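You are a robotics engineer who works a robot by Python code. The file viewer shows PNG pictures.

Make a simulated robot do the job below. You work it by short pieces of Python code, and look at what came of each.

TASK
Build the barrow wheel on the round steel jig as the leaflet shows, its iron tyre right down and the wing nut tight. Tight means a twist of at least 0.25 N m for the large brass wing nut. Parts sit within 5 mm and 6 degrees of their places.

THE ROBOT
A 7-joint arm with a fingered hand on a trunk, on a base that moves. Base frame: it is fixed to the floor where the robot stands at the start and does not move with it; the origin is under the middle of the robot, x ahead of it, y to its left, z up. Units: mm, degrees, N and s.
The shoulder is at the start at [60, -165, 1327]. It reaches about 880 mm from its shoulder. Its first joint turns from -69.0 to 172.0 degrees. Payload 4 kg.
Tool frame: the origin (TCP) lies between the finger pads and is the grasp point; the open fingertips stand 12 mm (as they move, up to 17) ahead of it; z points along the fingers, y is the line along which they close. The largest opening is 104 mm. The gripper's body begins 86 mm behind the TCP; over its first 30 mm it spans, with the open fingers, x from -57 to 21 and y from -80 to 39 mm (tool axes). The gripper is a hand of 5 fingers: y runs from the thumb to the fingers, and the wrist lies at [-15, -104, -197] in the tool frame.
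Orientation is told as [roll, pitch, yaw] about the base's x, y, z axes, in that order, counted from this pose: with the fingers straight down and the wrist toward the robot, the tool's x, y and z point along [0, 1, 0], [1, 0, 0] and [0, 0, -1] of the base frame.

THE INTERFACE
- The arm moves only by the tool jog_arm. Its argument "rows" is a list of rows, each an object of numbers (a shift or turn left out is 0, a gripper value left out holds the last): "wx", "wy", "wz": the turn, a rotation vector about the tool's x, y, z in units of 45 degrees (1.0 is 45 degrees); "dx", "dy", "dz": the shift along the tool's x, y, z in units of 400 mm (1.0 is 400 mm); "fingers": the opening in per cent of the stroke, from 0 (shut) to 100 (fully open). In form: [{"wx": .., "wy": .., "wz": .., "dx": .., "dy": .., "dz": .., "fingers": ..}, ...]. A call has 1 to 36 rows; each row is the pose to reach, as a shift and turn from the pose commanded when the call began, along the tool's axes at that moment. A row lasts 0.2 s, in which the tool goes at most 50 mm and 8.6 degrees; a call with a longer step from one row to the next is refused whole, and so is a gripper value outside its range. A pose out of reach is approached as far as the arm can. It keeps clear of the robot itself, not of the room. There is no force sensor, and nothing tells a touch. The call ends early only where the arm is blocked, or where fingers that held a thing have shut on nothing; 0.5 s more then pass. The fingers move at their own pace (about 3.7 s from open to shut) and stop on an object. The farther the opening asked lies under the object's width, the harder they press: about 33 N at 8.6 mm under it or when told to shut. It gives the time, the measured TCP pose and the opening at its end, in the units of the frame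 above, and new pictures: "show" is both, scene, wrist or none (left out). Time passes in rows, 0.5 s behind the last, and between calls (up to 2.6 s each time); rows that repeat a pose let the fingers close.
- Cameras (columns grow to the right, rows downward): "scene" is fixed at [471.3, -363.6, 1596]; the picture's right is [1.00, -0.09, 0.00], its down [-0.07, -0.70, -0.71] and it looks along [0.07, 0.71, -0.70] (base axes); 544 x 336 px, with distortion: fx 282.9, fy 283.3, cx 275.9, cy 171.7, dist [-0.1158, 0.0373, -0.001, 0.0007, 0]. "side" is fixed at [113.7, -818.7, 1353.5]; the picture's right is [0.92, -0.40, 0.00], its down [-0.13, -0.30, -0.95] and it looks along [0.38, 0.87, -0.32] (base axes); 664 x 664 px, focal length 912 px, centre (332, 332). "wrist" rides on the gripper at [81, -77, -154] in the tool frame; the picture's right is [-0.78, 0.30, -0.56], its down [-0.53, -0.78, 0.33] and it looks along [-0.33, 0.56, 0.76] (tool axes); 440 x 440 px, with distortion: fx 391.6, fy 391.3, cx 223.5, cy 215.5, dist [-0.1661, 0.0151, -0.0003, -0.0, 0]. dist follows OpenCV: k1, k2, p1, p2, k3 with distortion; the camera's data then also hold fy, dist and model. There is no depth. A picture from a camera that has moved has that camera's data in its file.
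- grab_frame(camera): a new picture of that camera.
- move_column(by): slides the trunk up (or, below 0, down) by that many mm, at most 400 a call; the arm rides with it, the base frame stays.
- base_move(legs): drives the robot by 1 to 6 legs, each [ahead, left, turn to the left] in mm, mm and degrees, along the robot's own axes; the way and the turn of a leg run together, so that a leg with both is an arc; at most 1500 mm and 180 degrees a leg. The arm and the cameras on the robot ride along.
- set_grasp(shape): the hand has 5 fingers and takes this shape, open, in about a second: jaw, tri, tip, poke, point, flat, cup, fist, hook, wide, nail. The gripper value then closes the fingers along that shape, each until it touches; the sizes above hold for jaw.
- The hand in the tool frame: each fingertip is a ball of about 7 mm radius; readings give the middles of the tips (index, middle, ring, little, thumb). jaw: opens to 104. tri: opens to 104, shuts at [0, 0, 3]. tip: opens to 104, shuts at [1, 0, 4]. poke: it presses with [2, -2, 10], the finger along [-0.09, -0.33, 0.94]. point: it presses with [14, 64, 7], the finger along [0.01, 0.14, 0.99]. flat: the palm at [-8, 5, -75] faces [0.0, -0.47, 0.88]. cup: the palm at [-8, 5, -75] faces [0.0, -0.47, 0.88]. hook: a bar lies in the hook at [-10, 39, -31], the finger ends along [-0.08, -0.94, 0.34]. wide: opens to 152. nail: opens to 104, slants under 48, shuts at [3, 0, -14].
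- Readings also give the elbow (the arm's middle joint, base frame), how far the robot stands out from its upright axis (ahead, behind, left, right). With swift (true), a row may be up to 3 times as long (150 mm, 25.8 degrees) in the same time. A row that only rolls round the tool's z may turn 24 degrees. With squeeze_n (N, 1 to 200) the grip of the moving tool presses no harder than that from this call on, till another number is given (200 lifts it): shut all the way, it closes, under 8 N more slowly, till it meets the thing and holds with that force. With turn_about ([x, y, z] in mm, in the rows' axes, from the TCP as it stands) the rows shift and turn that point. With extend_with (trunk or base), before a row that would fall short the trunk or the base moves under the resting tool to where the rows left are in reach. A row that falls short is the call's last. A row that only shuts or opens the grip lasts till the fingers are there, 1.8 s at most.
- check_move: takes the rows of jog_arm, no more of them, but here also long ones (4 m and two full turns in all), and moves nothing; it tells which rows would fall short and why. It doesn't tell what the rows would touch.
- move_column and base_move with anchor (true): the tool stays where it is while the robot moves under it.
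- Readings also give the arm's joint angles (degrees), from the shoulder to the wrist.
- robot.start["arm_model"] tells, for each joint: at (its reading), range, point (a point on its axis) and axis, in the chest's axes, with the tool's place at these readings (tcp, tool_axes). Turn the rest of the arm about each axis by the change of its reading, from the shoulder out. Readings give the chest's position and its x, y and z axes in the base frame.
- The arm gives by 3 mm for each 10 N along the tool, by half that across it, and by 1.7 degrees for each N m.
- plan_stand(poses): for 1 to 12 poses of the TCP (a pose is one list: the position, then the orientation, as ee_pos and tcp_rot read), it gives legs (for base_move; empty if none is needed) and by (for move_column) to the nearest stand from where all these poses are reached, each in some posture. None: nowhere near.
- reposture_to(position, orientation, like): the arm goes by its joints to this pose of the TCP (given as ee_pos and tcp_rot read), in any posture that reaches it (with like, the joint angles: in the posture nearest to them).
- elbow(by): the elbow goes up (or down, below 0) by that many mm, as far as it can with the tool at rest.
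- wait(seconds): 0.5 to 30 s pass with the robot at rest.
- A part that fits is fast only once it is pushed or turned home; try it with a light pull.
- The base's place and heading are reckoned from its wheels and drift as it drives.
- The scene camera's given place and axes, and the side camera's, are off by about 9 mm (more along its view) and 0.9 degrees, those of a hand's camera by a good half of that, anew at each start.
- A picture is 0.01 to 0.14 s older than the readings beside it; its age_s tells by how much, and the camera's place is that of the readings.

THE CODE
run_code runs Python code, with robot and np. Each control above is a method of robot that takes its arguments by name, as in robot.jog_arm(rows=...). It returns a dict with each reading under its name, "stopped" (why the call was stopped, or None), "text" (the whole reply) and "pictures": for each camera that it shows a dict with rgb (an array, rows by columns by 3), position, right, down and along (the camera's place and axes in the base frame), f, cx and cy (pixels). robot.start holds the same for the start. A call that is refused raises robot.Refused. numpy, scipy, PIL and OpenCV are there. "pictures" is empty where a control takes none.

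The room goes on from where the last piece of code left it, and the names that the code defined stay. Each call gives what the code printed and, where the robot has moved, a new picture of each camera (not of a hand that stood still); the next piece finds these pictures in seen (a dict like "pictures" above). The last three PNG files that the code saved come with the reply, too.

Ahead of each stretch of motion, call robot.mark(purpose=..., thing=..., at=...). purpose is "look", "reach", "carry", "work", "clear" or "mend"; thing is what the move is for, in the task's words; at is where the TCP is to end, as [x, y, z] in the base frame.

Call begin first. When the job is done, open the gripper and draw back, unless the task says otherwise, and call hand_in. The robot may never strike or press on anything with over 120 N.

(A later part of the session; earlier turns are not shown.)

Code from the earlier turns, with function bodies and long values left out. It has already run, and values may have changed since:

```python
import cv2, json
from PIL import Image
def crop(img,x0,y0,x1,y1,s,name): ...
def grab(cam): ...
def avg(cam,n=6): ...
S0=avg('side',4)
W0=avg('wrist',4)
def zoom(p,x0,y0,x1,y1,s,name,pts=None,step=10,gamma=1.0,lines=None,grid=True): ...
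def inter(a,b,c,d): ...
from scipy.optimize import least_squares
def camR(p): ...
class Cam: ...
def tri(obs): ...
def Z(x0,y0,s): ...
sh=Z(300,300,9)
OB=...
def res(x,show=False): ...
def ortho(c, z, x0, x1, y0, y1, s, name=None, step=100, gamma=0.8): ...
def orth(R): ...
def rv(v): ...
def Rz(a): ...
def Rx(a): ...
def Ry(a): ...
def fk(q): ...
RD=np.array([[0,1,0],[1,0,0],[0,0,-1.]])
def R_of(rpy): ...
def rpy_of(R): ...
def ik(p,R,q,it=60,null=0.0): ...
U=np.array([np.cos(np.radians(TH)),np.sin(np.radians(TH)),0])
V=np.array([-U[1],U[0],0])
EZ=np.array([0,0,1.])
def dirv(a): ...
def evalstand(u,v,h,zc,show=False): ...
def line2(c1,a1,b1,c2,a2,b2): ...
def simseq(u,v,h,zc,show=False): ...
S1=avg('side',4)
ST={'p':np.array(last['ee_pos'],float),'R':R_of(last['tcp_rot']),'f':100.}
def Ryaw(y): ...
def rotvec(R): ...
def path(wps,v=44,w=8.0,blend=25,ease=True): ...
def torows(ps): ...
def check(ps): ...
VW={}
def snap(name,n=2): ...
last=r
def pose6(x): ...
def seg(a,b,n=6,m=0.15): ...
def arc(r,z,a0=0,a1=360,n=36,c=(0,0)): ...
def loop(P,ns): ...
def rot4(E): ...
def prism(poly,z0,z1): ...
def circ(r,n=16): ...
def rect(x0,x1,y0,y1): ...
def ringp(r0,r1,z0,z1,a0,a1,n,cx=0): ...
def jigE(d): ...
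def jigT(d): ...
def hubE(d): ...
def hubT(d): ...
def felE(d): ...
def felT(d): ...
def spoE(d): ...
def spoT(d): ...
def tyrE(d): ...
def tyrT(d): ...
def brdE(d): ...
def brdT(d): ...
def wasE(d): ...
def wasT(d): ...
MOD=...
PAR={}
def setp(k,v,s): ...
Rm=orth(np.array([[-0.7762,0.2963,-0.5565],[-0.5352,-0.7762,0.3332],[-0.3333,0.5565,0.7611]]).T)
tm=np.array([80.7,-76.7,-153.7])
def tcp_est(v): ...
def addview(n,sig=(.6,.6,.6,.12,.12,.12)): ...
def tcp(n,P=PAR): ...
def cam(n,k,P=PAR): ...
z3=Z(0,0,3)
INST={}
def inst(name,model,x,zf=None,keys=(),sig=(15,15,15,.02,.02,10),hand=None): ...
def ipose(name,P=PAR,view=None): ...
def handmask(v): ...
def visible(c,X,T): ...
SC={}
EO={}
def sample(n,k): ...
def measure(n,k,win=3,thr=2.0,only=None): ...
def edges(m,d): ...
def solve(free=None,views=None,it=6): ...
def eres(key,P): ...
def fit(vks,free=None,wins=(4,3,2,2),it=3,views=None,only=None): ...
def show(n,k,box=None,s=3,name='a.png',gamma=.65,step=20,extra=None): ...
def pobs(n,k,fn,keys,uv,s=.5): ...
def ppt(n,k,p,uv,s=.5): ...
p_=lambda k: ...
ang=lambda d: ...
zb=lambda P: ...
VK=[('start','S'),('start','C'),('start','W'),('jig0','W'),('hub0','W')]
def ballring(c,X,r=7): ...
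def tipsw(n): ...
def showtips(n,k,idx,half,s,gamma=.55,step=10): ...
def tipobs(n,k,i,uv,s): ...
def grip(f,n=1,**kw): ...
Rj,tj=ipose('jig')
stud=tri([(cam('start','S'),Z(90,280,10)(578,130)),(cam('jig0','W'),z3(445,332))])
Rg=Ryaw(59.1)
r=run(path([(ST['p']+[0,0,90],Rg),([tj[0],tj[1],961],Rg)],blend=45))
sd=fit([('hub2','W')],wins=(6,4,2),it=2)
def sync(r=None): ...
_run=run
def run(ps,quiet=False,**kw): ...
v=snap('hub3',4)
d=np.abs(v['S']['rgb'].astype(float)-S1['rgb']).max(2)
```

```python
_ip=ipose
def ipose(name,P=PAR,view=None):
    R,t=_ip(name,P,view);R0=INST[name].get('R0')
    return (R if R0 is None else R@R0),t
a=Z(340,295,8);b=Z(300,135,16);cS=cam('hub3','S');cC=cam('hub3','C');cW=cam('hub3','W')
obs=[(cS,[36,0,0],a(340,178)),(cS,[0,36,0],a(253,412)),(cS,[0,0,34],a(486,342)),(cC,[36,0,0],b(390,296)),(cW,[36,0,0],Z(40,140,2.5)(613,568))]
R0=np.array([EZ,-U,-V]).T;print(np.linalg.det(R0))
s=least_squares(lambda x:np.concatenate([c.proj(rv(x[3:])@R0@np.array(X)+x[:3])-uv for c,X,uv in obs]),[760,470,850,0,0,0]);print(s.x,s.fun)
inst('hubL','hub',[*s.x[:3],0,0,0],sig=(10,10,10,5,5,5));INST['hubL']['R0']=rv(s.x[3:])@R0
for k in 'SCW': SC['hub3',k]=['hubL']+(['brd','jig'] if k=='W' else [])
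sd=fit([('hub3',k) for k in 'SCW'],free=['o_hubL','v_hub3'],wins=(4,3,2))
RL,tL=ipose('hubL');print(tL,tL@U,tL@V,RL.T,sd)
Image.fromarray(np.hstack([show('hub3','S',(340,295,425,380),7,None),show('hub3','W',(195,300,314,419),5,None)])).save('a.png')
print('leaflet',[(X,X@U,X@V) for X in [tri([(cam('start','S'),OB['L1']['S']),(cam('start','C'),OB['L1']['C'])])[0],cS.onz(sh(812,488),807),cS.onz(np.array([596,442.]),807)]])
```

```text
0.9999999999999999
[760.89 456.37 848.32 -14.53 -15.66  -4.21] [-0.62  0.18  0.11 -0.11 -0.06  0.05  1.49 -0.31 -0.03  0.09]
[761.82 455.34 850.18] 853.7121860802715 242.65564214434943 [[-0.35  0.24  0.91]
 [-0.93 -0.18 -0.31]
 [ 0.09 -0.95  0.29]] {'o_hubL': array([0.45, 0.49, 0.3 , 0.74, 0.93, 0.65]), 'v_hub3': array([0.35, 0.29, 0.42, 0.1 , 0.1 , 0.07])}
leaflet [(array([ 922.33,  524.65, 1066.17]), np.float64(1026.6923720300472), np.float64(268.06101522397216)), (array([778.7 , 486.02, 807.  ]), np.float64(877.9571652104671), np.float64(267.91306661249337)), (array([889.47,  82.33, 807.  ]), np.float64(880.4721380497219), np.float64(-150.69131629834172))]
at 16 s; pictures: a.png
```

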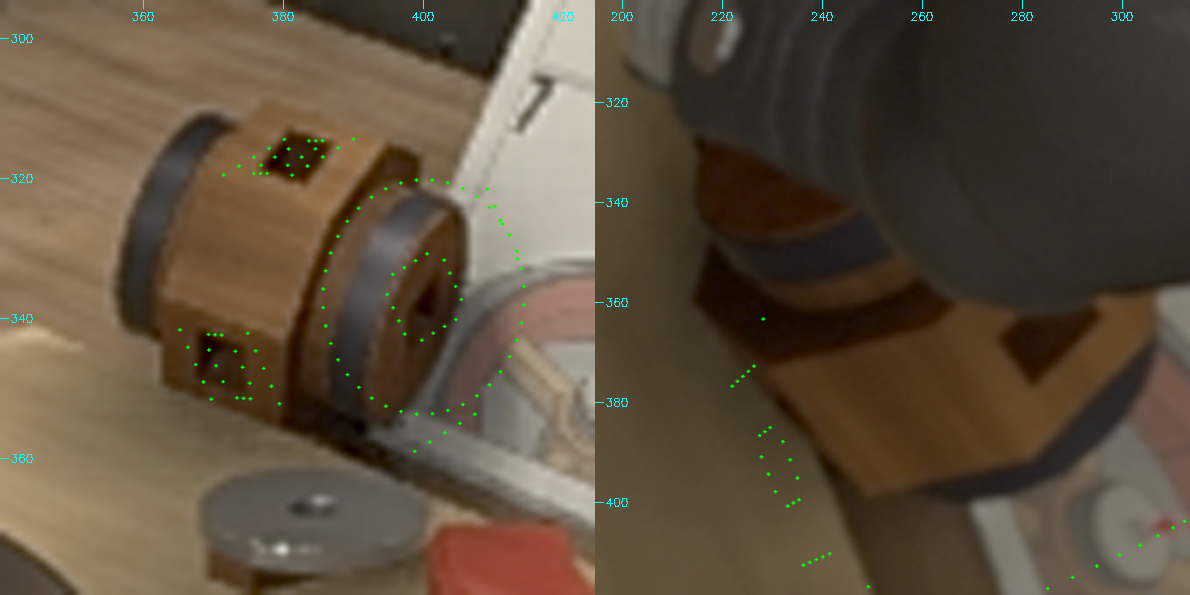

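```python
wz=Z(195,300,5);wf=18
obs=[(cS,[36,0,0],a(340,178)),(cS,[0,36,0],a(253,412)),(cS,[0,0,34],a(486,342)),(cC,[36,0,0],b(390,296)),(cW,[36,0,0],wz(1051-595,338)),
(cS,[wf,36,-16],a(187,342)),(cS,[wf,36,16],a(333,384)),(cS,[-wf,36,-16],a(186,437)),(cS,[-wf,36,16],a(320,487)),(cS,[36,wf,16],a(378,250)),(cS,[36,-wf,-16],a(303,117)),(cS,[36,-wf,16],a(447,160)),
(cW,[wf,36,16],wz(866-595,497)),(cW,[wf,36,-16],wz(752-595,368))]
R0=Rz(30)@np.array([EZ,-U,-V]).T
s=least_squares(lambda x:np.concatenate([c.proj(rv(x[3:])@R0@np.array(X)+x[:3])-uv for c,X,uv in obs]),[760,470,850,0,0,0]);print(s.x,s.fun)
def hubE2(d):
    E=hubE(d);F=E.copy();F[:,2]*=-1;F[:,5]*=-1;H,rc,hb,rf,wf,b,mw,mh=d;wf=17.5
    return np.vstack([E,F[:40],rot4(np.vstack([seg([rf,wf,-hb],[rf,wf,hb],4),seg([rf,-wf,-hb],[rf,-wf,hb],4),seg([rf,wf,hb],[wf,rf,hb],4),seg([rf,wf,-hb],[wf,rf,-hb],4),seg([b,-b,-H],[b,b,-H],4,.2)]))])
def hubT2(d): d=d.copy();d[4]=17.5;return hubT(d)
MOD['hub']=(hubE2,hubT2)
inst('hubL','hub',[*s.x[:3],0,0,0],sig=(10,10,10,5,5,5));INST['hubL']['R0']=rv(s.x[3:])@R0;PAR['v_hub3']*=0
sd=fit([('hub3',k) for k in 'SCW'],free=['o_hubL','v_hub3'],wins=(3,2))
RL,tL=ipose('hubL');print(tL,tL@U,tL@V,RL.T,sd,ang(RL[:,2]))
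Image.fromarray(np.hstack([show('hub3','S',(340,295,425,380),7,None),show('hub3','W',(195,300,314,419),5,None)])).save('a.png')
```

```text
[759.52 480.99 850.36  26.87 -12.6   -6.86] [-0.91  0.39  0.17  0.6  -0.46  1.41  1.34 -0.22 -1.63  0.3  -0.53 -1.17 -1.17  0.28  0.11  1.19  0.65  1.62 -1.83  2.13 -0.03 -2.51 -0.51 -1.48  0.42 -0.69
  3.47  0.56]
[758.87 479.54 849.9 ] 857.1211778917121 266.7876373015511 [[-0.21 -0.42  0.88]
 [-0.74 -0.53 -0.42]
 [ 0.64 -0.74 -0.2 ]] {'o_hubL': array([0.23, 0.36, 0.27, 0.51, 0.44, 0.37]), 'v_hub3': array([0.35, 0.29, 0.39, 0.1 , 0.1 , 0.07])} -48.89594322160449
at 16 s; pictures: a.png
```

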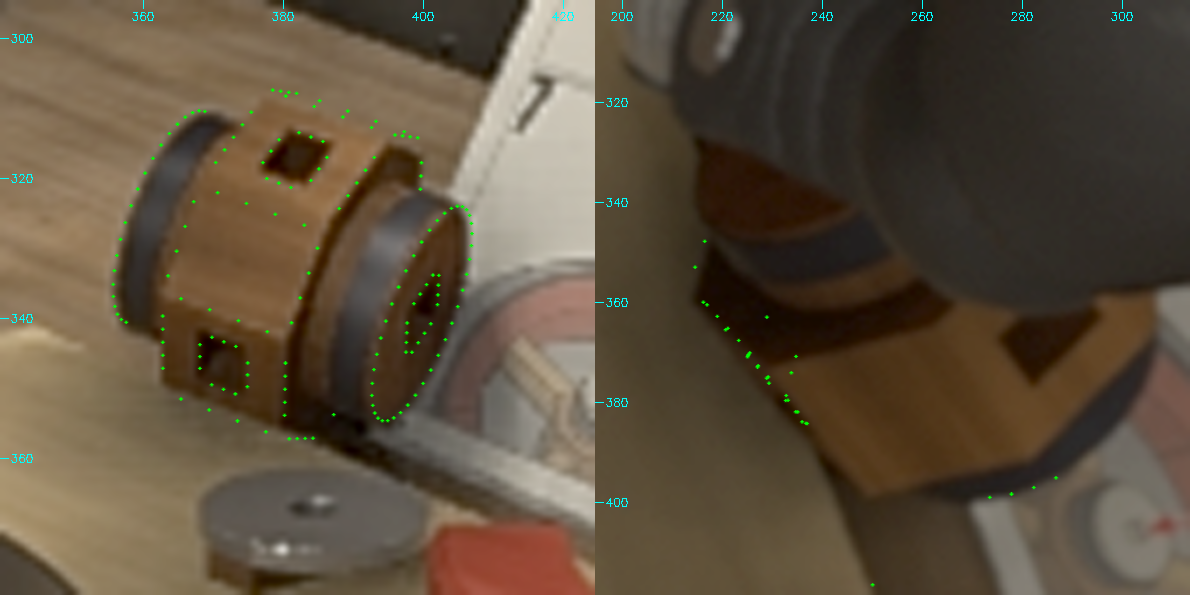

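```python
def hubE2(d):
    E=hubE(d);F=E.copy();F[:,2]*=-1;F[:,5]*=-1;H,rc,hb,rf,wf,b,mw,mh=d;wf=rf*.4142
    return np.vstack([E,F[:40],rot4(np.vstack([seg([rf,wf,-hb],[rf,wf,hb],4),seg([rf,-wf,-hb],[rf,-wf,hb],4),seg([rf,wf,hb],[wf,rf,hb],4),seg([rf,wf,-hb],[wf,rf,-hb],4),seg([b,-b,-H],[b,b,-H],4,.2)]))])
def hubT2(d): d=d.copy();d[4]=15;return hubT(d)
MOD['hub']=(hubE2,hubT2)
sd=fit(VK,wins=(2,2));print(PAR['hub'],PAR['M'],PAR['o_brd'],PAR['o_jig'])
sd=fit([('hub3',k) for k in 'SCW'],free=['o_hubL','v_hub3'],wins=(3,2,2))
RL,tL=ipose('hubL');print(tL,RL.T)
cT=Cam(W0,Rm,tm).moved(PAR['M'])
def onx(uv,x): d=cT.ray(np.array(uv,float));return cT.t+d*(x-cT.t[0])/d[0]
for w_,uv,tip in [(104,(195,387),(0.3,-58.8,2.1)),(95,(195,381),(0.3,-55.1,3.4)),(70,(198,378),(1.1,-44.1,2.8)),(41,(205,351),(.6,-31.6,3.7)),(11,(220,307),(1.1,-5.7,.9))]: print('thumb',w_,onx(uv,tip[0]+9),tip)
for w_,uv,uv2,tip in [(104,(248,175),(272,164),(5.7,58.2,3.5)),(95,(238,187),(266,173),(8.5,50.7,5.7)),(70,(240,180),(272,160),(9.7,43.8,3.7)),(41,(232,195),(266,166),(9.8,31.1,4.1)),(11,(223,225),(256,192),(8.2,13.7,3.8))]: print('index',w_,onx(uv,tip[0]+8.5),onx(uv2,tip[0]+10.5),tip)
Image.fromarray(np.hstack([zoom(S0,0,220,170,390,4,None,gamma=.5),zoom(VW['hub3']['S'],270,190,355,275,8,None,gamma=.4)])).save('a.png')
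```

```text
[33.68 26.71 15.97 35.9  13.4   8.47  8.25  6.15] [-2.44  1.26  3.44 -0.64  0.32  0.06] [466.96 -81.32 816.17  -0.01   0.01  15.81] [422.99 721.85 826.74   0.01   0.    15.05]
[758.25 479.45 848.95] [[-0.16 -0.38  0.91]
 [-0.75 -0.55 -0.36]
 [ 0.64 -0.75 -0.2 ]]
thumb 104 [  9.3  -53.14 -20.04] (0.3, -58.8, 2.1)
thumb 95 [  9.3  -50.89 -18.6 ] (0.3, -55.1, 3.4)
thumb 70 [ 10.1  -50.03 -21.47] (1.1, -44.1, 2.8)
thumb 41 [  9.6  -39.26 -19.08] (0.6, -31.6, 3.7)
thumb 11 [ 10.1  -21.1  -20.25] (1.1, -5.7, 0.9)
index 104 [ 14.2   51.65 -12.52] [ 16.2   43.86 -36.04] (5.7, 58.2, 3.5)
index 95 [ 17.    41.51 -12.23] [ 19.    34.75 -38.32] (8.5, 50.7, 5.7)
index 70 [ 18.2   44.21 -14.2 ] [ 20.2   39.44 -42.04] (9.7, 43.8, 3.7)
index 41 [ 18.3   35.6  -11.75] [ 20.3   37.66 -38.78] (9.8, 31.1, 4.1)
index 11 [ 16.7   19.04 -10.49] [ 18.7   25.97 -34.53] (8.2, 13.7, 3.8)
at 16 s; pictures: a.png
```

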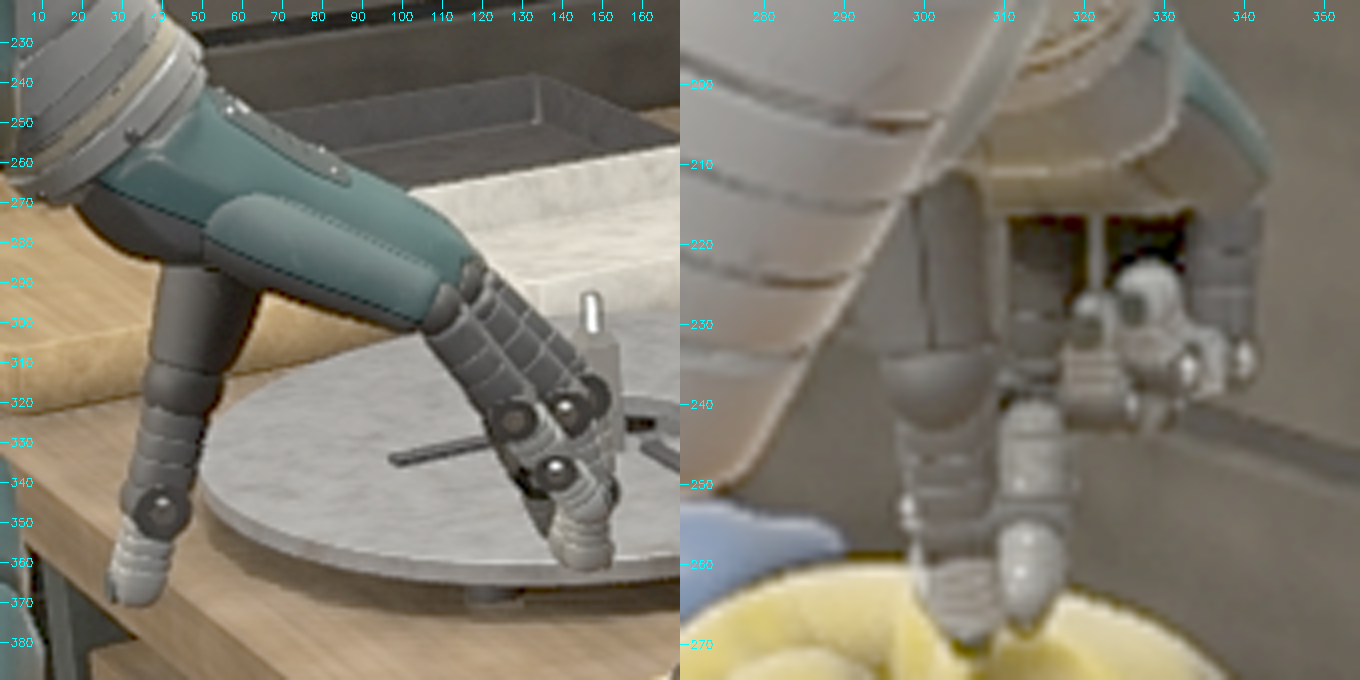

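```python
def hubgrasp(RL,tL,beta=20):
    y=-(RL[:,0]+RL[:,1])/2**.5;a=RL[:,2];x=np.cross(y,a)
    R=np.array([x,y,a]).T@Ry(beta);return R,tL-5*a-2*x
Rg,g=hubgrasp(RL,tL);print(Rg.T,g,rpy_of(Rg),'cam',g+Rg@tm,'wrist',g+Rg@[-15,-104,-197])
pre=g-50*Rg[:,2]+[0,0,8]
Rp=Ryaw(60)@Ry(20)
check(path([(pre,Rg,92),(g,Rg),(g-25*RL[:,2]+[0,0,60],Rg),([423,722,935],Rp),([423,722,846],Rp)]));
```

```text
[[-0.61  0.14 -0.78]
 [ 0.65  0.65 -0.39]
 [ 0.45 -0.74 -0.49]] [755.91 483.42 851.73] [-57.63  23.08  45.39] cam [587.07 558.63 894.79] wrist [ 608.5   559.49 1001.18]
23 rows: every row is in reach
fingertips at the last pose, as now bent (base frame): [[421.0, 737.0, 844.0], [434.0, 726.0, 838.0], [457.0, 694.0, 889.0], [467.0, 687.0, 891.0], [418.0, 714.0, 842.0]]
at 16 s; pictures: scene, wrist, side
```

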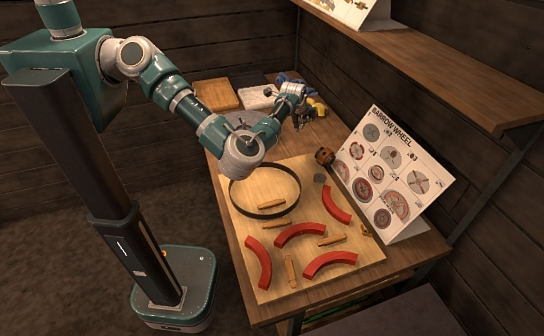

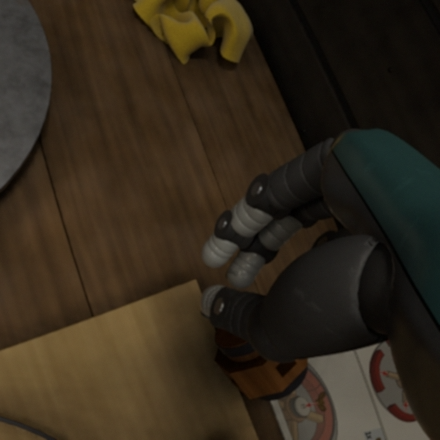

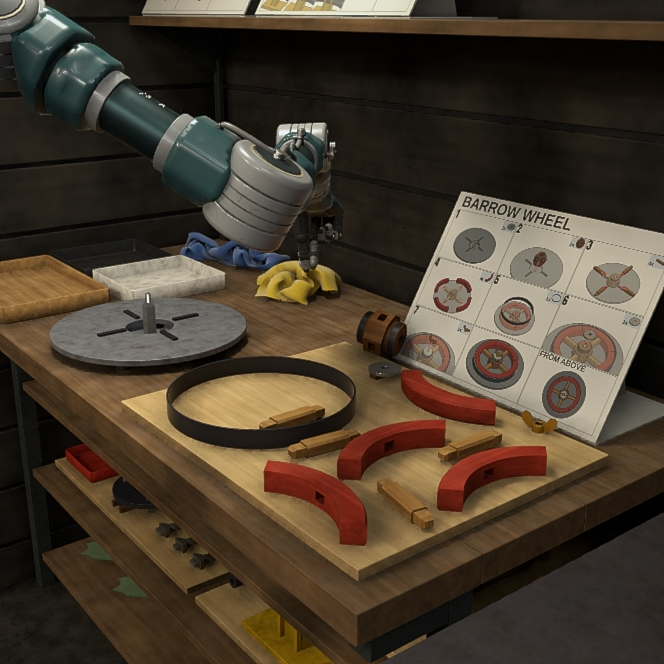

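```python
robot.mark(purpose='mend',thing='hub',at=[float(a) for a in g])
pre=g-55*Rg[:,2]+[0,0,5]
r=run(path([(pre,Rg,90)],w=6))
v=snap('hub4',4);addview('hub4');SC['hub4','W']=['hubL','brd','was','F4']
sd=fit([('hub4','W')],wins=(6,4,2,2),it=2);VK+=[('hub3',k) for k in 'SCW']+[('hub4','W')]
RL,tL=ipose('hubL');print(tL,RL.T,PAR['M'],sd['M'],PAR['v_hub4'],PAR['o_brd'])
show('hub4','W',(60,140,360,440),3.5,'a.png',gamma=.5);
```

```text
t 19.6 pos [731.6, 524.9, 884.1] rot [-57.9, 23.1, 45.5] w 94.8 | err [0.65 0.64 0.28] [-0.19 -0.16  0.21] q [3.6, 59.3, -17.3, 73.6, 9.8, -78.8, 14.8] elb [489.0, 312.8, 1152.1] ["joints allow a turn about the tool's z of: [90.0, -80.0]"] None
 tips [[9.2, 54.1, 3.5], [-7.7, 53.3, 4.3], [-24.8, -6.9, -54.9], [-36.1, -8.0, -62.3], [-0.3, -54.4, 2.9]]
[759.11 480.21 847.92] [[-0.16 -0.37  0.91]
 [-0.76 -0.54 -0.35]
 [ 0.62 -0.75 -0.2 ]] [-2.87  1.27  4.55 -0.61  0.43  0.16] [0.52 0.6  0.81 0.1  0.08 0.1 ] [-0.03 -0.58  0.03  0.06 -0.03  0.08] [465.69 -80.94 815.48  -0.02   0.02  15.67]
at 20 s; pictures: scene, wrist, side, a.png
```

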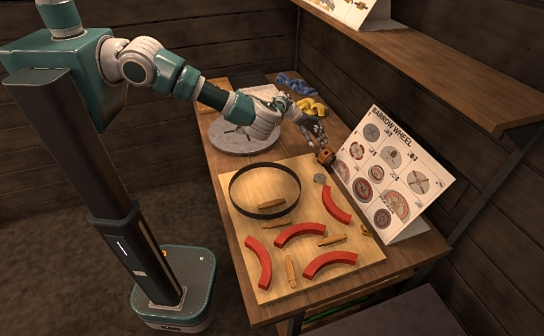

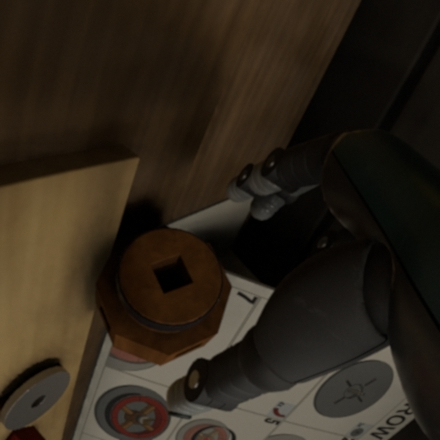

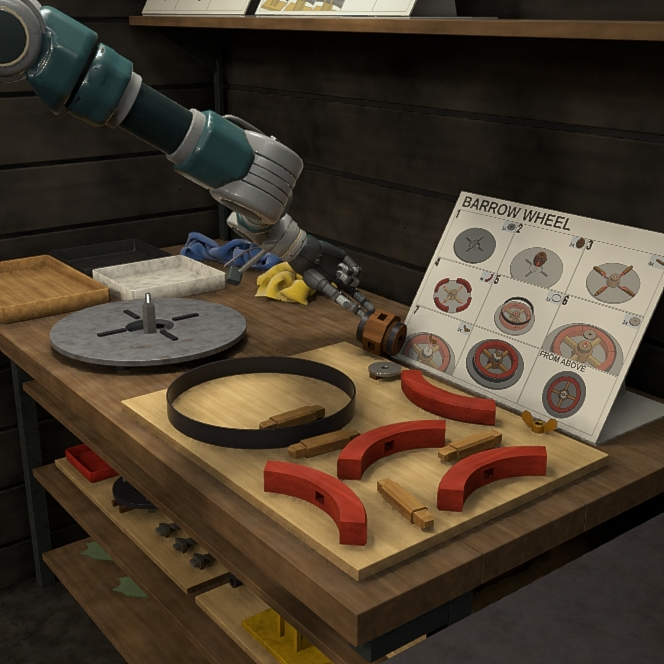

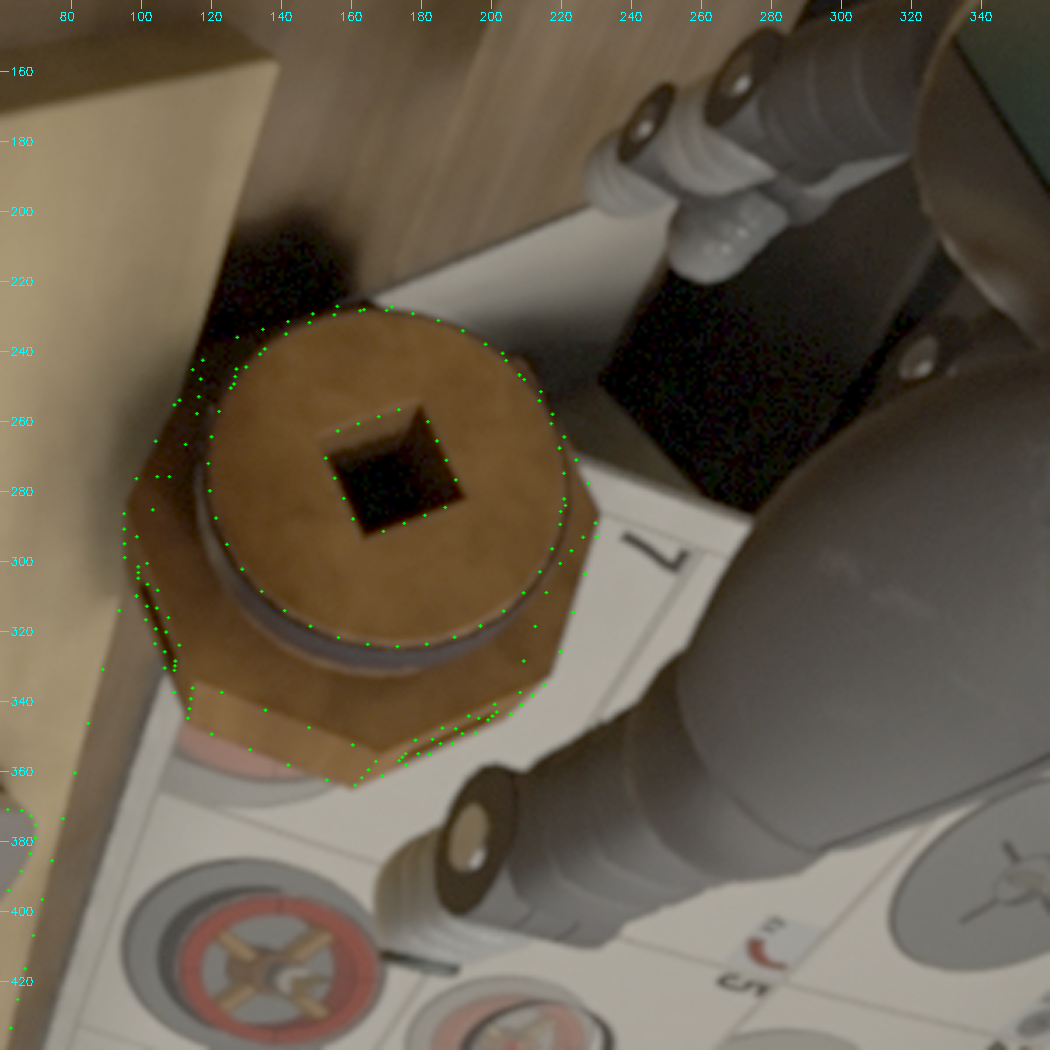

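```python
def face(n,o,zs):
    R,t=ipose(o,PAR,n);s=np.arange(-27,27,.15);G=np.stack(np.broadcast_arrays(s[None,:]*zs,-s[:,None],zs*33.8),-1).astype(float)
    c=cam(n,'W');uv=c.proj(G@R.T+t).astype(np.float32);im=cv2.remap(c.rgb.astype(np.float32),uv[...,0],uv[...,1],cv2.INTER_CUBIC)[...,:2].sum(2)
    m=((np.hypot(G[...,0],G[...,1])<24)&(np.abs(G[...,:2]).max(2)>10.5)).astype(np.float32)
    gb=lambda a,s:cv2.GaussianBlur(a*m,(0,0),s)/(cv2.GaussianBlur(m,(0,0),s)+1e-6)
    h=(gb(im,3)/(gb(im,25)+1e-3)-1)*m;return h/h[m>0].std()
A=face('hub0','hub',1);B=face('hub4','hubL',-1)
for fl in (0,1): print([round(float((A*np.rot90(B[:,::-1] if fl else B,k)).sum()/(A*A).sum()),2) for k in range(4)])
Image.fromarray(np.clip(128+40*np.hstack([A,B]),0,255).astype(np.uint8)).save('a.png')
```

```text
[0.02, -0.02, 0.09, 0.31]
[0.14, 0.05, 0.41, 0.1]
at 20 s; pictures: a.png
```

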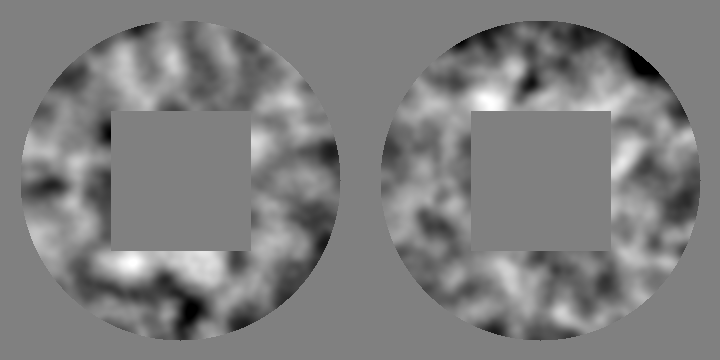

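```python
fr=[grab('wrist')['rgb'].astype(np.float32) for i in range(16)];Wf=np.mean(fr,0)
def face(n,o,zs,img=None,s1=3,s2=14):
    R,t=ipose(o,PAR,n);s=np.arange(-27,27,.15);G=np.stack(np.broadcast_arrays(s[None,:]*zs,-s[:,None],zs*33.8),-1).astype(float)
    c=cam(n,'W');uv=c.proj(G@R.T+t).astype(np.float32);im=cv2.remap(c.rgb.astype(np.float32) if img is None else img,uv[...,0],uv[...,1],cv2.INTER_CUBIC)[...,:2].sum(2)
    m=((np.hypot(G[...,0],G[...,1])<24)&(np.abs(G[...,:2]).max(2)>10.5)).astype(np.float32)
    gb=lambda a,s:cv2.GaussianBlur(a*m,(0,0),s)/(cv2.GaussianBlur(m,(0,0),s)+1e-6)
    X=np.stack([G[...,0]**i*G[...,1]**j/24.**(i+j) for i in range(4) for j in range(4-i)],-1);im=im/(X@np.linalg.lstsq(X[m>0],im[m>0],rcond=None)[0])
    h=(gb(im,s1)/(gb(im,s2)+1e-3)-1);h=(h-h[m>0].mean())*m;return h/h[m>0].std()
A=face('hub0','hub',1);A1=face('hub1','hub',1);B=face('hub4','hubL',-1,Wf)
print('control',(A*A1).sum()/(A*A).sum());A2=A+A1;A2*=np.sqrt((A*A).sum()/(A2*A2).sum())
for fl in (0,1): print([round(float((A2*np.rot90(B[:,::-1] if fl else B,k)).sum()/(A*A).sum()),2) for k in range(4)])
Image.fromarray(np.clip(128+40*np.hstack([A,A1,np.rot90(B[:,::-1],2),np.rot90(B,3)]),0,255).astype(np.uint8)).save('a.png')
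```

```text
control 0.8849063481003201
[-0.08, -0.04, -0.03, 0.08]
[0.07, -0.05, 0.16, -0.03]
at 20 s; pictures: a.png
```

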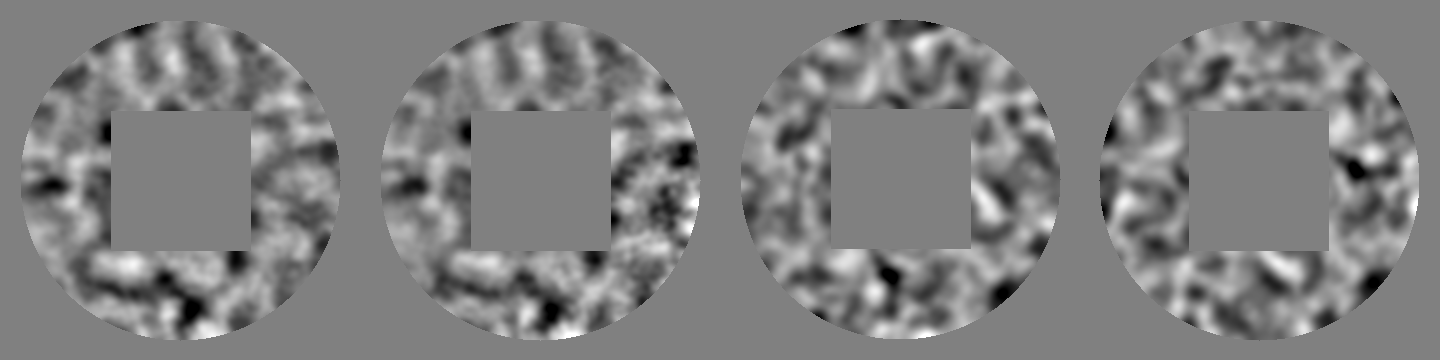

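```python
def hubgrasp(RL,tL,beta):
    y=-(RL[:,0]+RL[:,1])/2**.5;a=RL[:,2];x=np.cross(y,a)
    R=np.array([x,y,a]).T@Ry(beta);return R,tL-3.5*R[:,2]-0.5*R[:,0]
Rg,g=hubgrasp(RL,tL,40);Rj,tj=ipose('jig')
lay=tj+118*dirv(-30)+[0,0,36];R1=Ryaw(60)@Ry(-50);R2=Ryaw(60)@Ry(55)
c=check(path([(g,Rg),(g+[-20,10,70],Rg),(lay+[0,0,40],R1),(lay,R1),(lay,Ryaw(60)),(lay,R2),(lay+[0,0,70],R2),(tj+[0,0,110],Ryaw(60)@Ry(-35)),(tj+[0,0,16],Ryaw(60)@Ry(-35))]))
if 'every row' in c['text']:
    robot.mark(purpose='mend',thing='hub',at=[float(a) for a in g])
    r=run(path([(g-22*Rg[:,2],Rg,85),(g,Rg,85,20)],blend=12))
    v=snap('hub5');addview('hub5');SC['hub5','W']=['hubL','brd','was']
    sd=fit([('hub5','W')],wins=(4,2),it=2);VK.append(('hub5','W'))
    R,p=tcp('hub5');RL,tL=ipose('hubL');print('hub in tool',R.T@(tL-p),R.T@RL)
    show('hub5','W',(80,140,360,420),3,'a.png',gamma=.5);
```

```text
36 rows: every row is in reach
fingertips at the last pose, as now bent (base frame): [[447.0, 772.0, 832.0], [459.0, 765.0, 842.0], [411.0, 722.0, 900.0], [415.0, 719.0, 912.0], [399.0, 675.0, 838.0]]
t 21.2 pos [759.5, 478.6, 851.9] rot [-37.6, 23.6, 44.7] w 91.3 | err [ 0.73 -3.7   1.15] [-0.27  0.05  0.11] q [-6.5, 62.1, -3.5, 65.8, 30.1, -65.1, 11.9] elb [496.6, 284.1, 1164.6] ["joints allow a turn about the tool's z of: [90.0, -60.0]"] None
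 tips [[9.0, 50.4, 3.9], [-7.9, 51.0, 3.9], [-24.8, -6.9, -54.9], [-37.0, -8.3, -63.0], [-0.4, -52.5, 2.8]]
hub in tool [2.55 2.42 2.51] [[-0.54  0.55 -0.64]
 [-0.71 -0.71 -0.  ]
 [-0.45  0.45  0.77]]
at 21 s; pictures: scene, wrist, side, a.png
```

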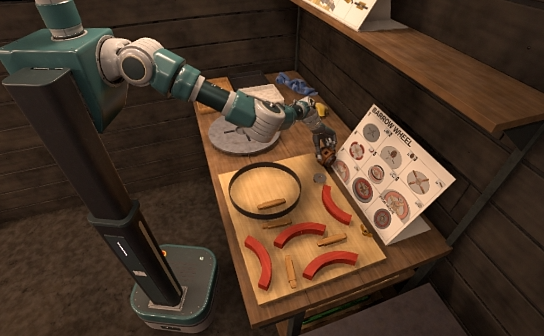

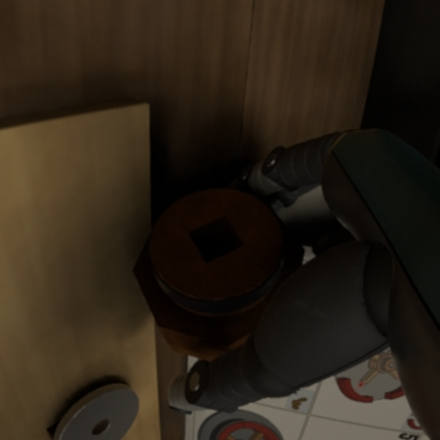

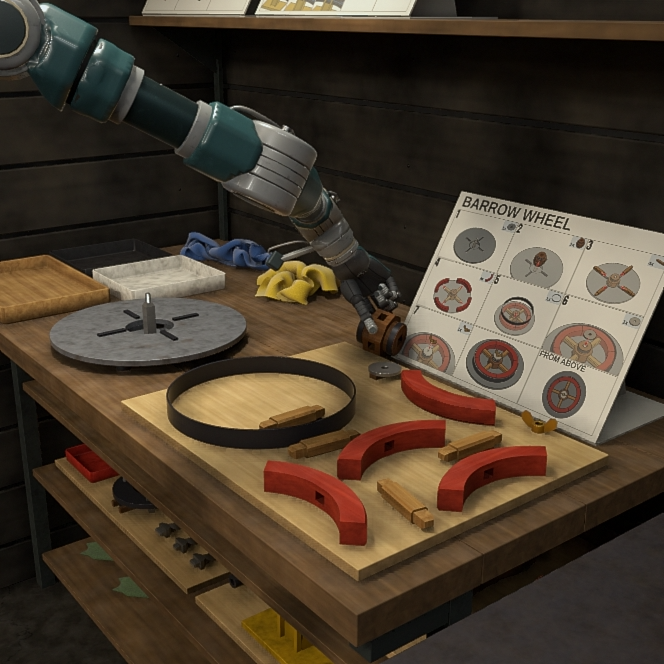

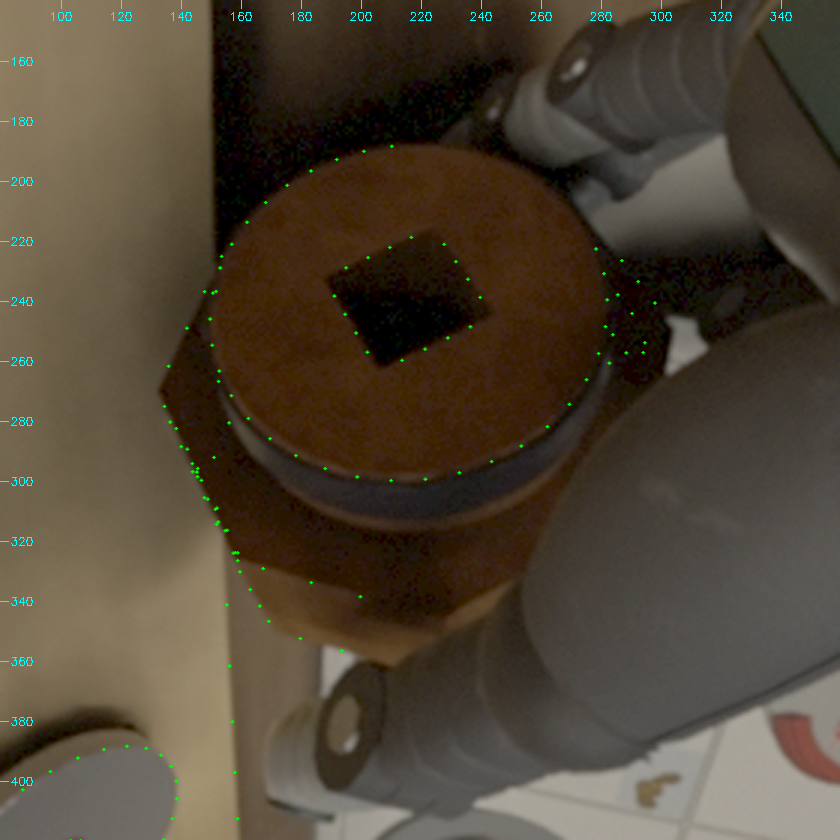

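```python
p1=ST['p']+ST['R']@np.array([2,2.4,-1.])
r=run([(p1,ST['R'],75),(p1,ST['R'],0),(p1,ST['R'],0)],squeeze_n=15)
v=snap('hub6');addview('hub6')
def tohand(name,src,n,sig=(5,5,5,4,4,4),nsrc=None):
    R,t=ipose(src,PAR,nsrc or n);Rt,pt=tcp(n);Rt=Rt@RD.T
    inst(name,INST[src]['m'],[*(Rt.T@(t-pt)),0,0,0],sig=sig,hand=True);INST[name]['R0']=Rt.T@R
def intool(o,n):
    R,t=ipose(o,PAR,n);Rt,pt=tcp(n);return Rt.T@R,Rt.T@(t-pt)
tohand('hubH','hubL','hub6');SC['hub6','W']=['hubH','brd','was']
fit([('hub6','W')],free=['o_hubH','v_hub6'],wins=(8,5,3,2));print(intool('hubH','hub6')[1],PAR['o_hubH'][3:],PAR['v_hub6'],ipose('hubH',PAR,'hub6')[1])
im1=show('hub6','W',(100,140,340,400),3,None,gamma=.5)
Image.fromarray(np.hstack([im1,zoom(v['S'],340,285,418,363,10,None,gamma=.5)])).save('a.png')
```

```text
t 23.6 pos [760.0, 484.9, 851.0] rot [-37.6, 23.6, 44.7] w 66.8 | err [ 1.33 -0.4   1.58] [-0.27  0.05  0.11] q [-5.3, 61.7, -4.2, 65.2, 29.6, -65.2, 11.7] elb [497.1, 288.1, 1161.9] ["joints allow a turn about the tool's z of: [90.0, -60.0]"] None
 tips [[8.8, 40.3, 3.9], [-9.5, 39.5, 4.0], [-24.4, -7.0, -61.4], [-35.8, -8.3, -67.5], [1.4, -40.8, 3.1]]
[ 0.79 -1.11  2.87] [-0.2   0.86 -0.34] [-1.03 -1.4  -0.21  0.02  0.05 -0.03] [757.8  480.97 849.07]
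at 24 s; pictures: scene, wrist, side, a.png
```

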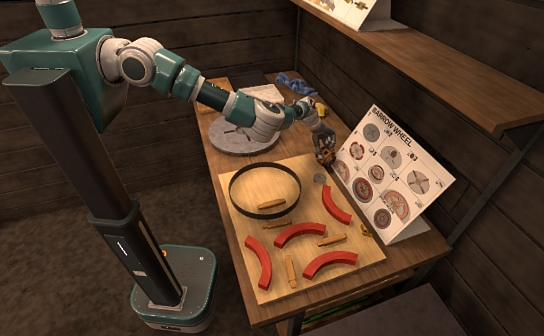

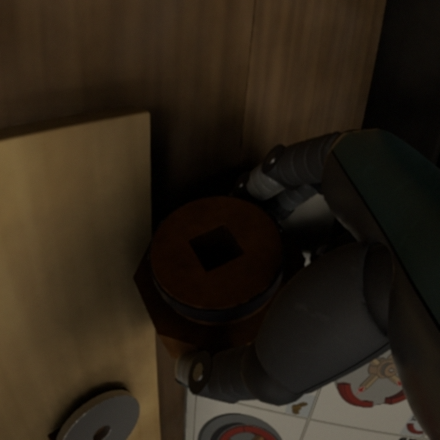

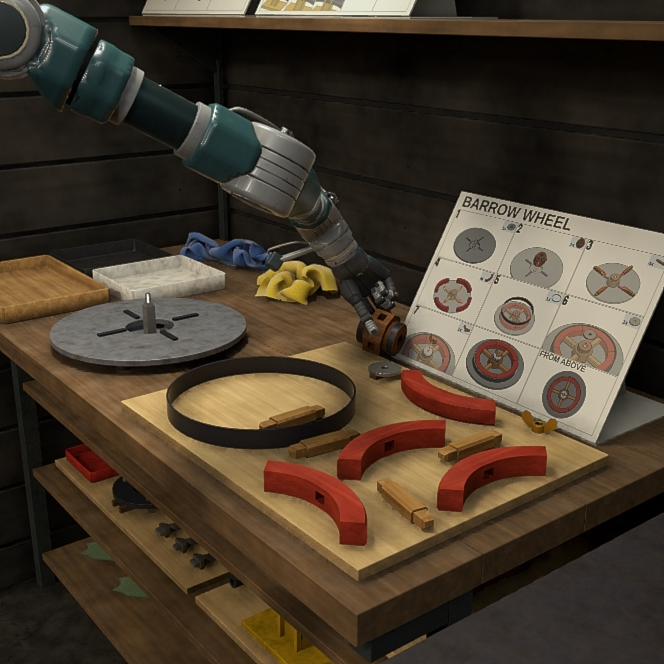

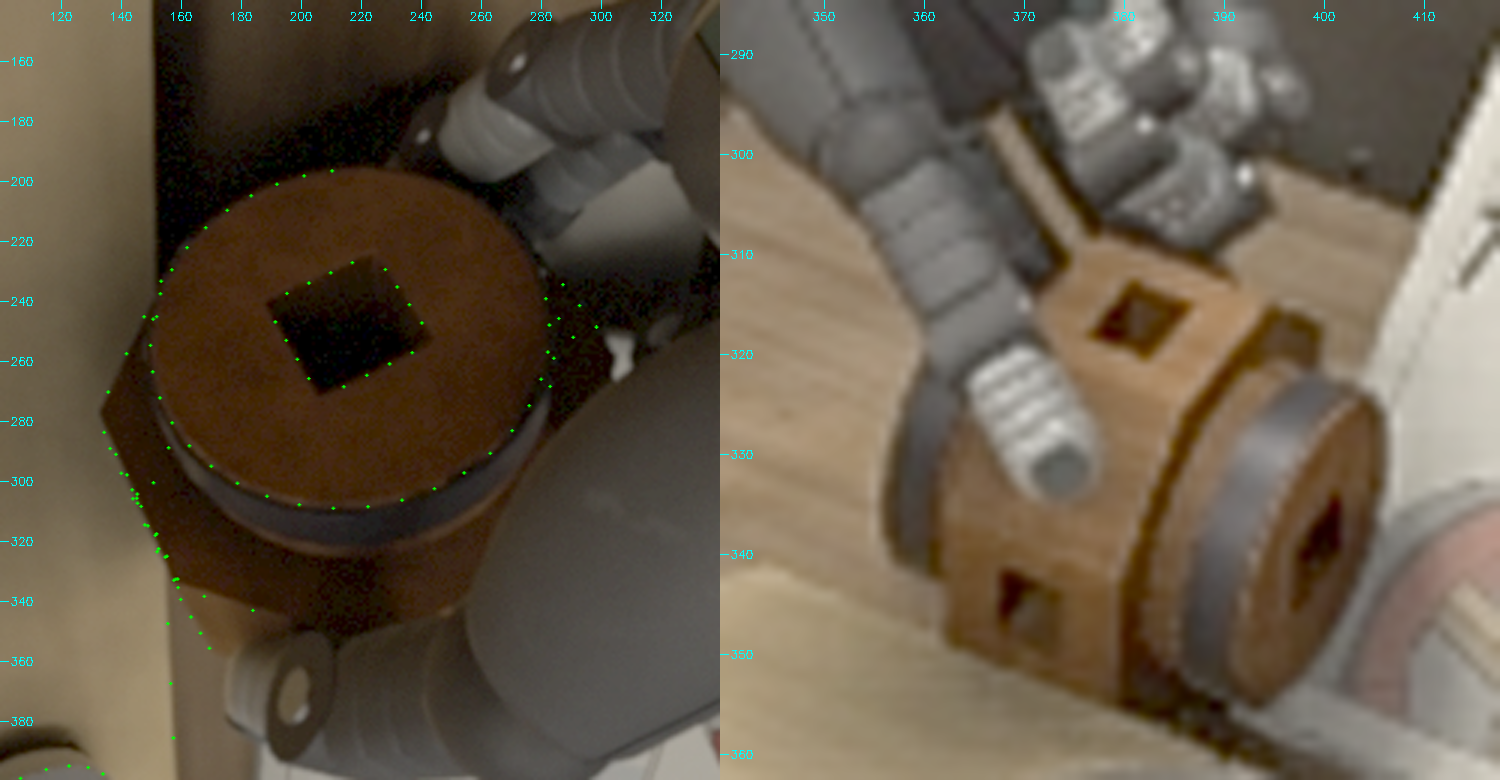

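```python
r=run(path([(ST['p']+[-10,2,16],ST['R'],0,7)]))
v=snap('hub7');addview('hub7');tohand('hubH2','hubH','hub7');SC['hub7','W']=['hubH2','brd','was']
fit([('hub7','W')],free=['o_hubH2','v_hub7'],wins=(8,5,3,2));print(intool('hubH2','hub7')[1],PAR['o_hubH2'][3:],PAR['v_hub7'],ipose('hubH2',PAR,'hub7')[1])
```

```text
t 24.6 pos [748.9, 486.0, 864.8] rot [-37.5, 23.5, 44.7] w 68.3 | err [ 0.23 -1.3  -0.62] [-0.13  0.04  0.07] q [-8.7, 63.4, -2.2, 70.2, 30.5, -67.9, 13.9] elb [499.4, 278.0, 1171.9] ["joints allow a turn about the tool's z of: [90.0, -60.0]"] None
 tips [[8.8, 40.3, 3.9], [-9.5, 39.5, 4.0], [-24.5, -4.9, -65.2], [-36.3, -6.3, -69.7], [-0.3, -41.4, 2.4]]
[ 0.71 -0.58  3.98] [ 0.35 -0.2   0.47] [ 0.02 -0.74  0.37 -0.02  0.03  0.01] [748.34 482.45 862.44]
at 25 s; pictures: scene, wrist, side
```

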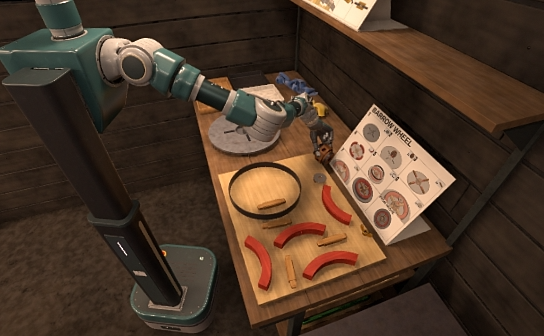

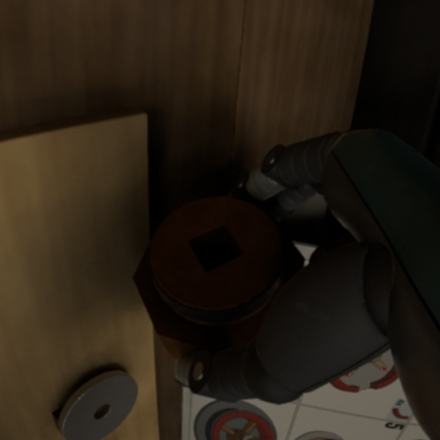

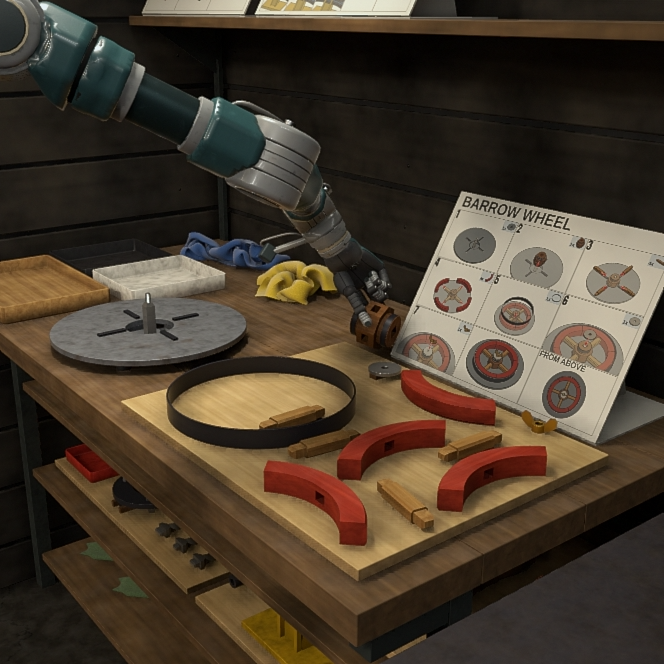

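```python
def tool_for(o,n,Ro,to):
    Ri,ti=intool(o,n);R=Ro@Ri.T;return R,to-R@ti
a=dirv(-30);up=EZ;y=dirv(60)
Ro=np.array([(up-y)/2**.5,(-up-y)/2**.5,a]).T;print(np.linalg.det(Ro))
Rj,tj=ipose('jig');lay=tj+118*dirv(-30)+[0,0,36]
R1,p1=tool_for('hubH2','hub7',Ro,lay);print(rpy_of(R1),p1,p1+R1@tm)
robot.mark(purpose='mend',thing='hub',at=[float(a) for a in p1])
r=run(path([(ST['p']+[-25,15,30],ST['R']),(p1+[0,0,35],R1),(p1+[0,0,0.3],R1,0,12)],v=35,blend=25))
v=snap('hub8');addview('hub8');tohand('hubH3','hubH2','hub8');SC['hub8','W']=['hubH3','jig']
fit([('hub8','W')],free=['o_hubH3','v_hub8'],wins=(8,5,3,2));print(intool('hubH3','hub8')[1],PAR['o_hubH3'][3:],PAR['v_hub8'],ipose('hubH3',PAR,'hub8')[1]-lay)
Image.fromarray(np.hstack([show('hub8','W',(40,100,340,400),2.4,None,gamma=.5),show('hub8','S',(150,260,270,380),6,None,gamma=.5) if not SC.update({('hub8','S'):['hubH3','jig']}) else 0])).save('a.png')
```

```text
1.0
[-50.46  -0.49  60.59] [523.99 665.68 865.11] [338.17 682.03 900.05]
t 27.4 pos [522.2, 666.5, 863.1] rot [-50.6, -0.7, 60.8] w 67.5 | err [-1.79  0.82 -2.31] [ 0.11 -0.22  0.21] q [7.4, 42.8, -31.3, 94.3, -19.4, -87.2, 37.6] elb [429.3, 342.5, 1076.9] ["joints allow a turn about the tool's z of: [130.0, -180.0]"] None
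 tips [[7.8, 39.6, 4.0], [-9.5, 39.5, 4.0], [-24.5, -4.9, -65.2], [-37.5, -5.1, -70.2], [-1.2, -41.7, 2.7]]
[-0.28 -0.85  3.22] [1.04 0.36 0.94] [ 0.66 -0.63  0.16 -0.02 -0.14 -0.13] [-1.26 -0.64 -0.25]
at 27 s; pictures: scene, wrist, side, a.png
```

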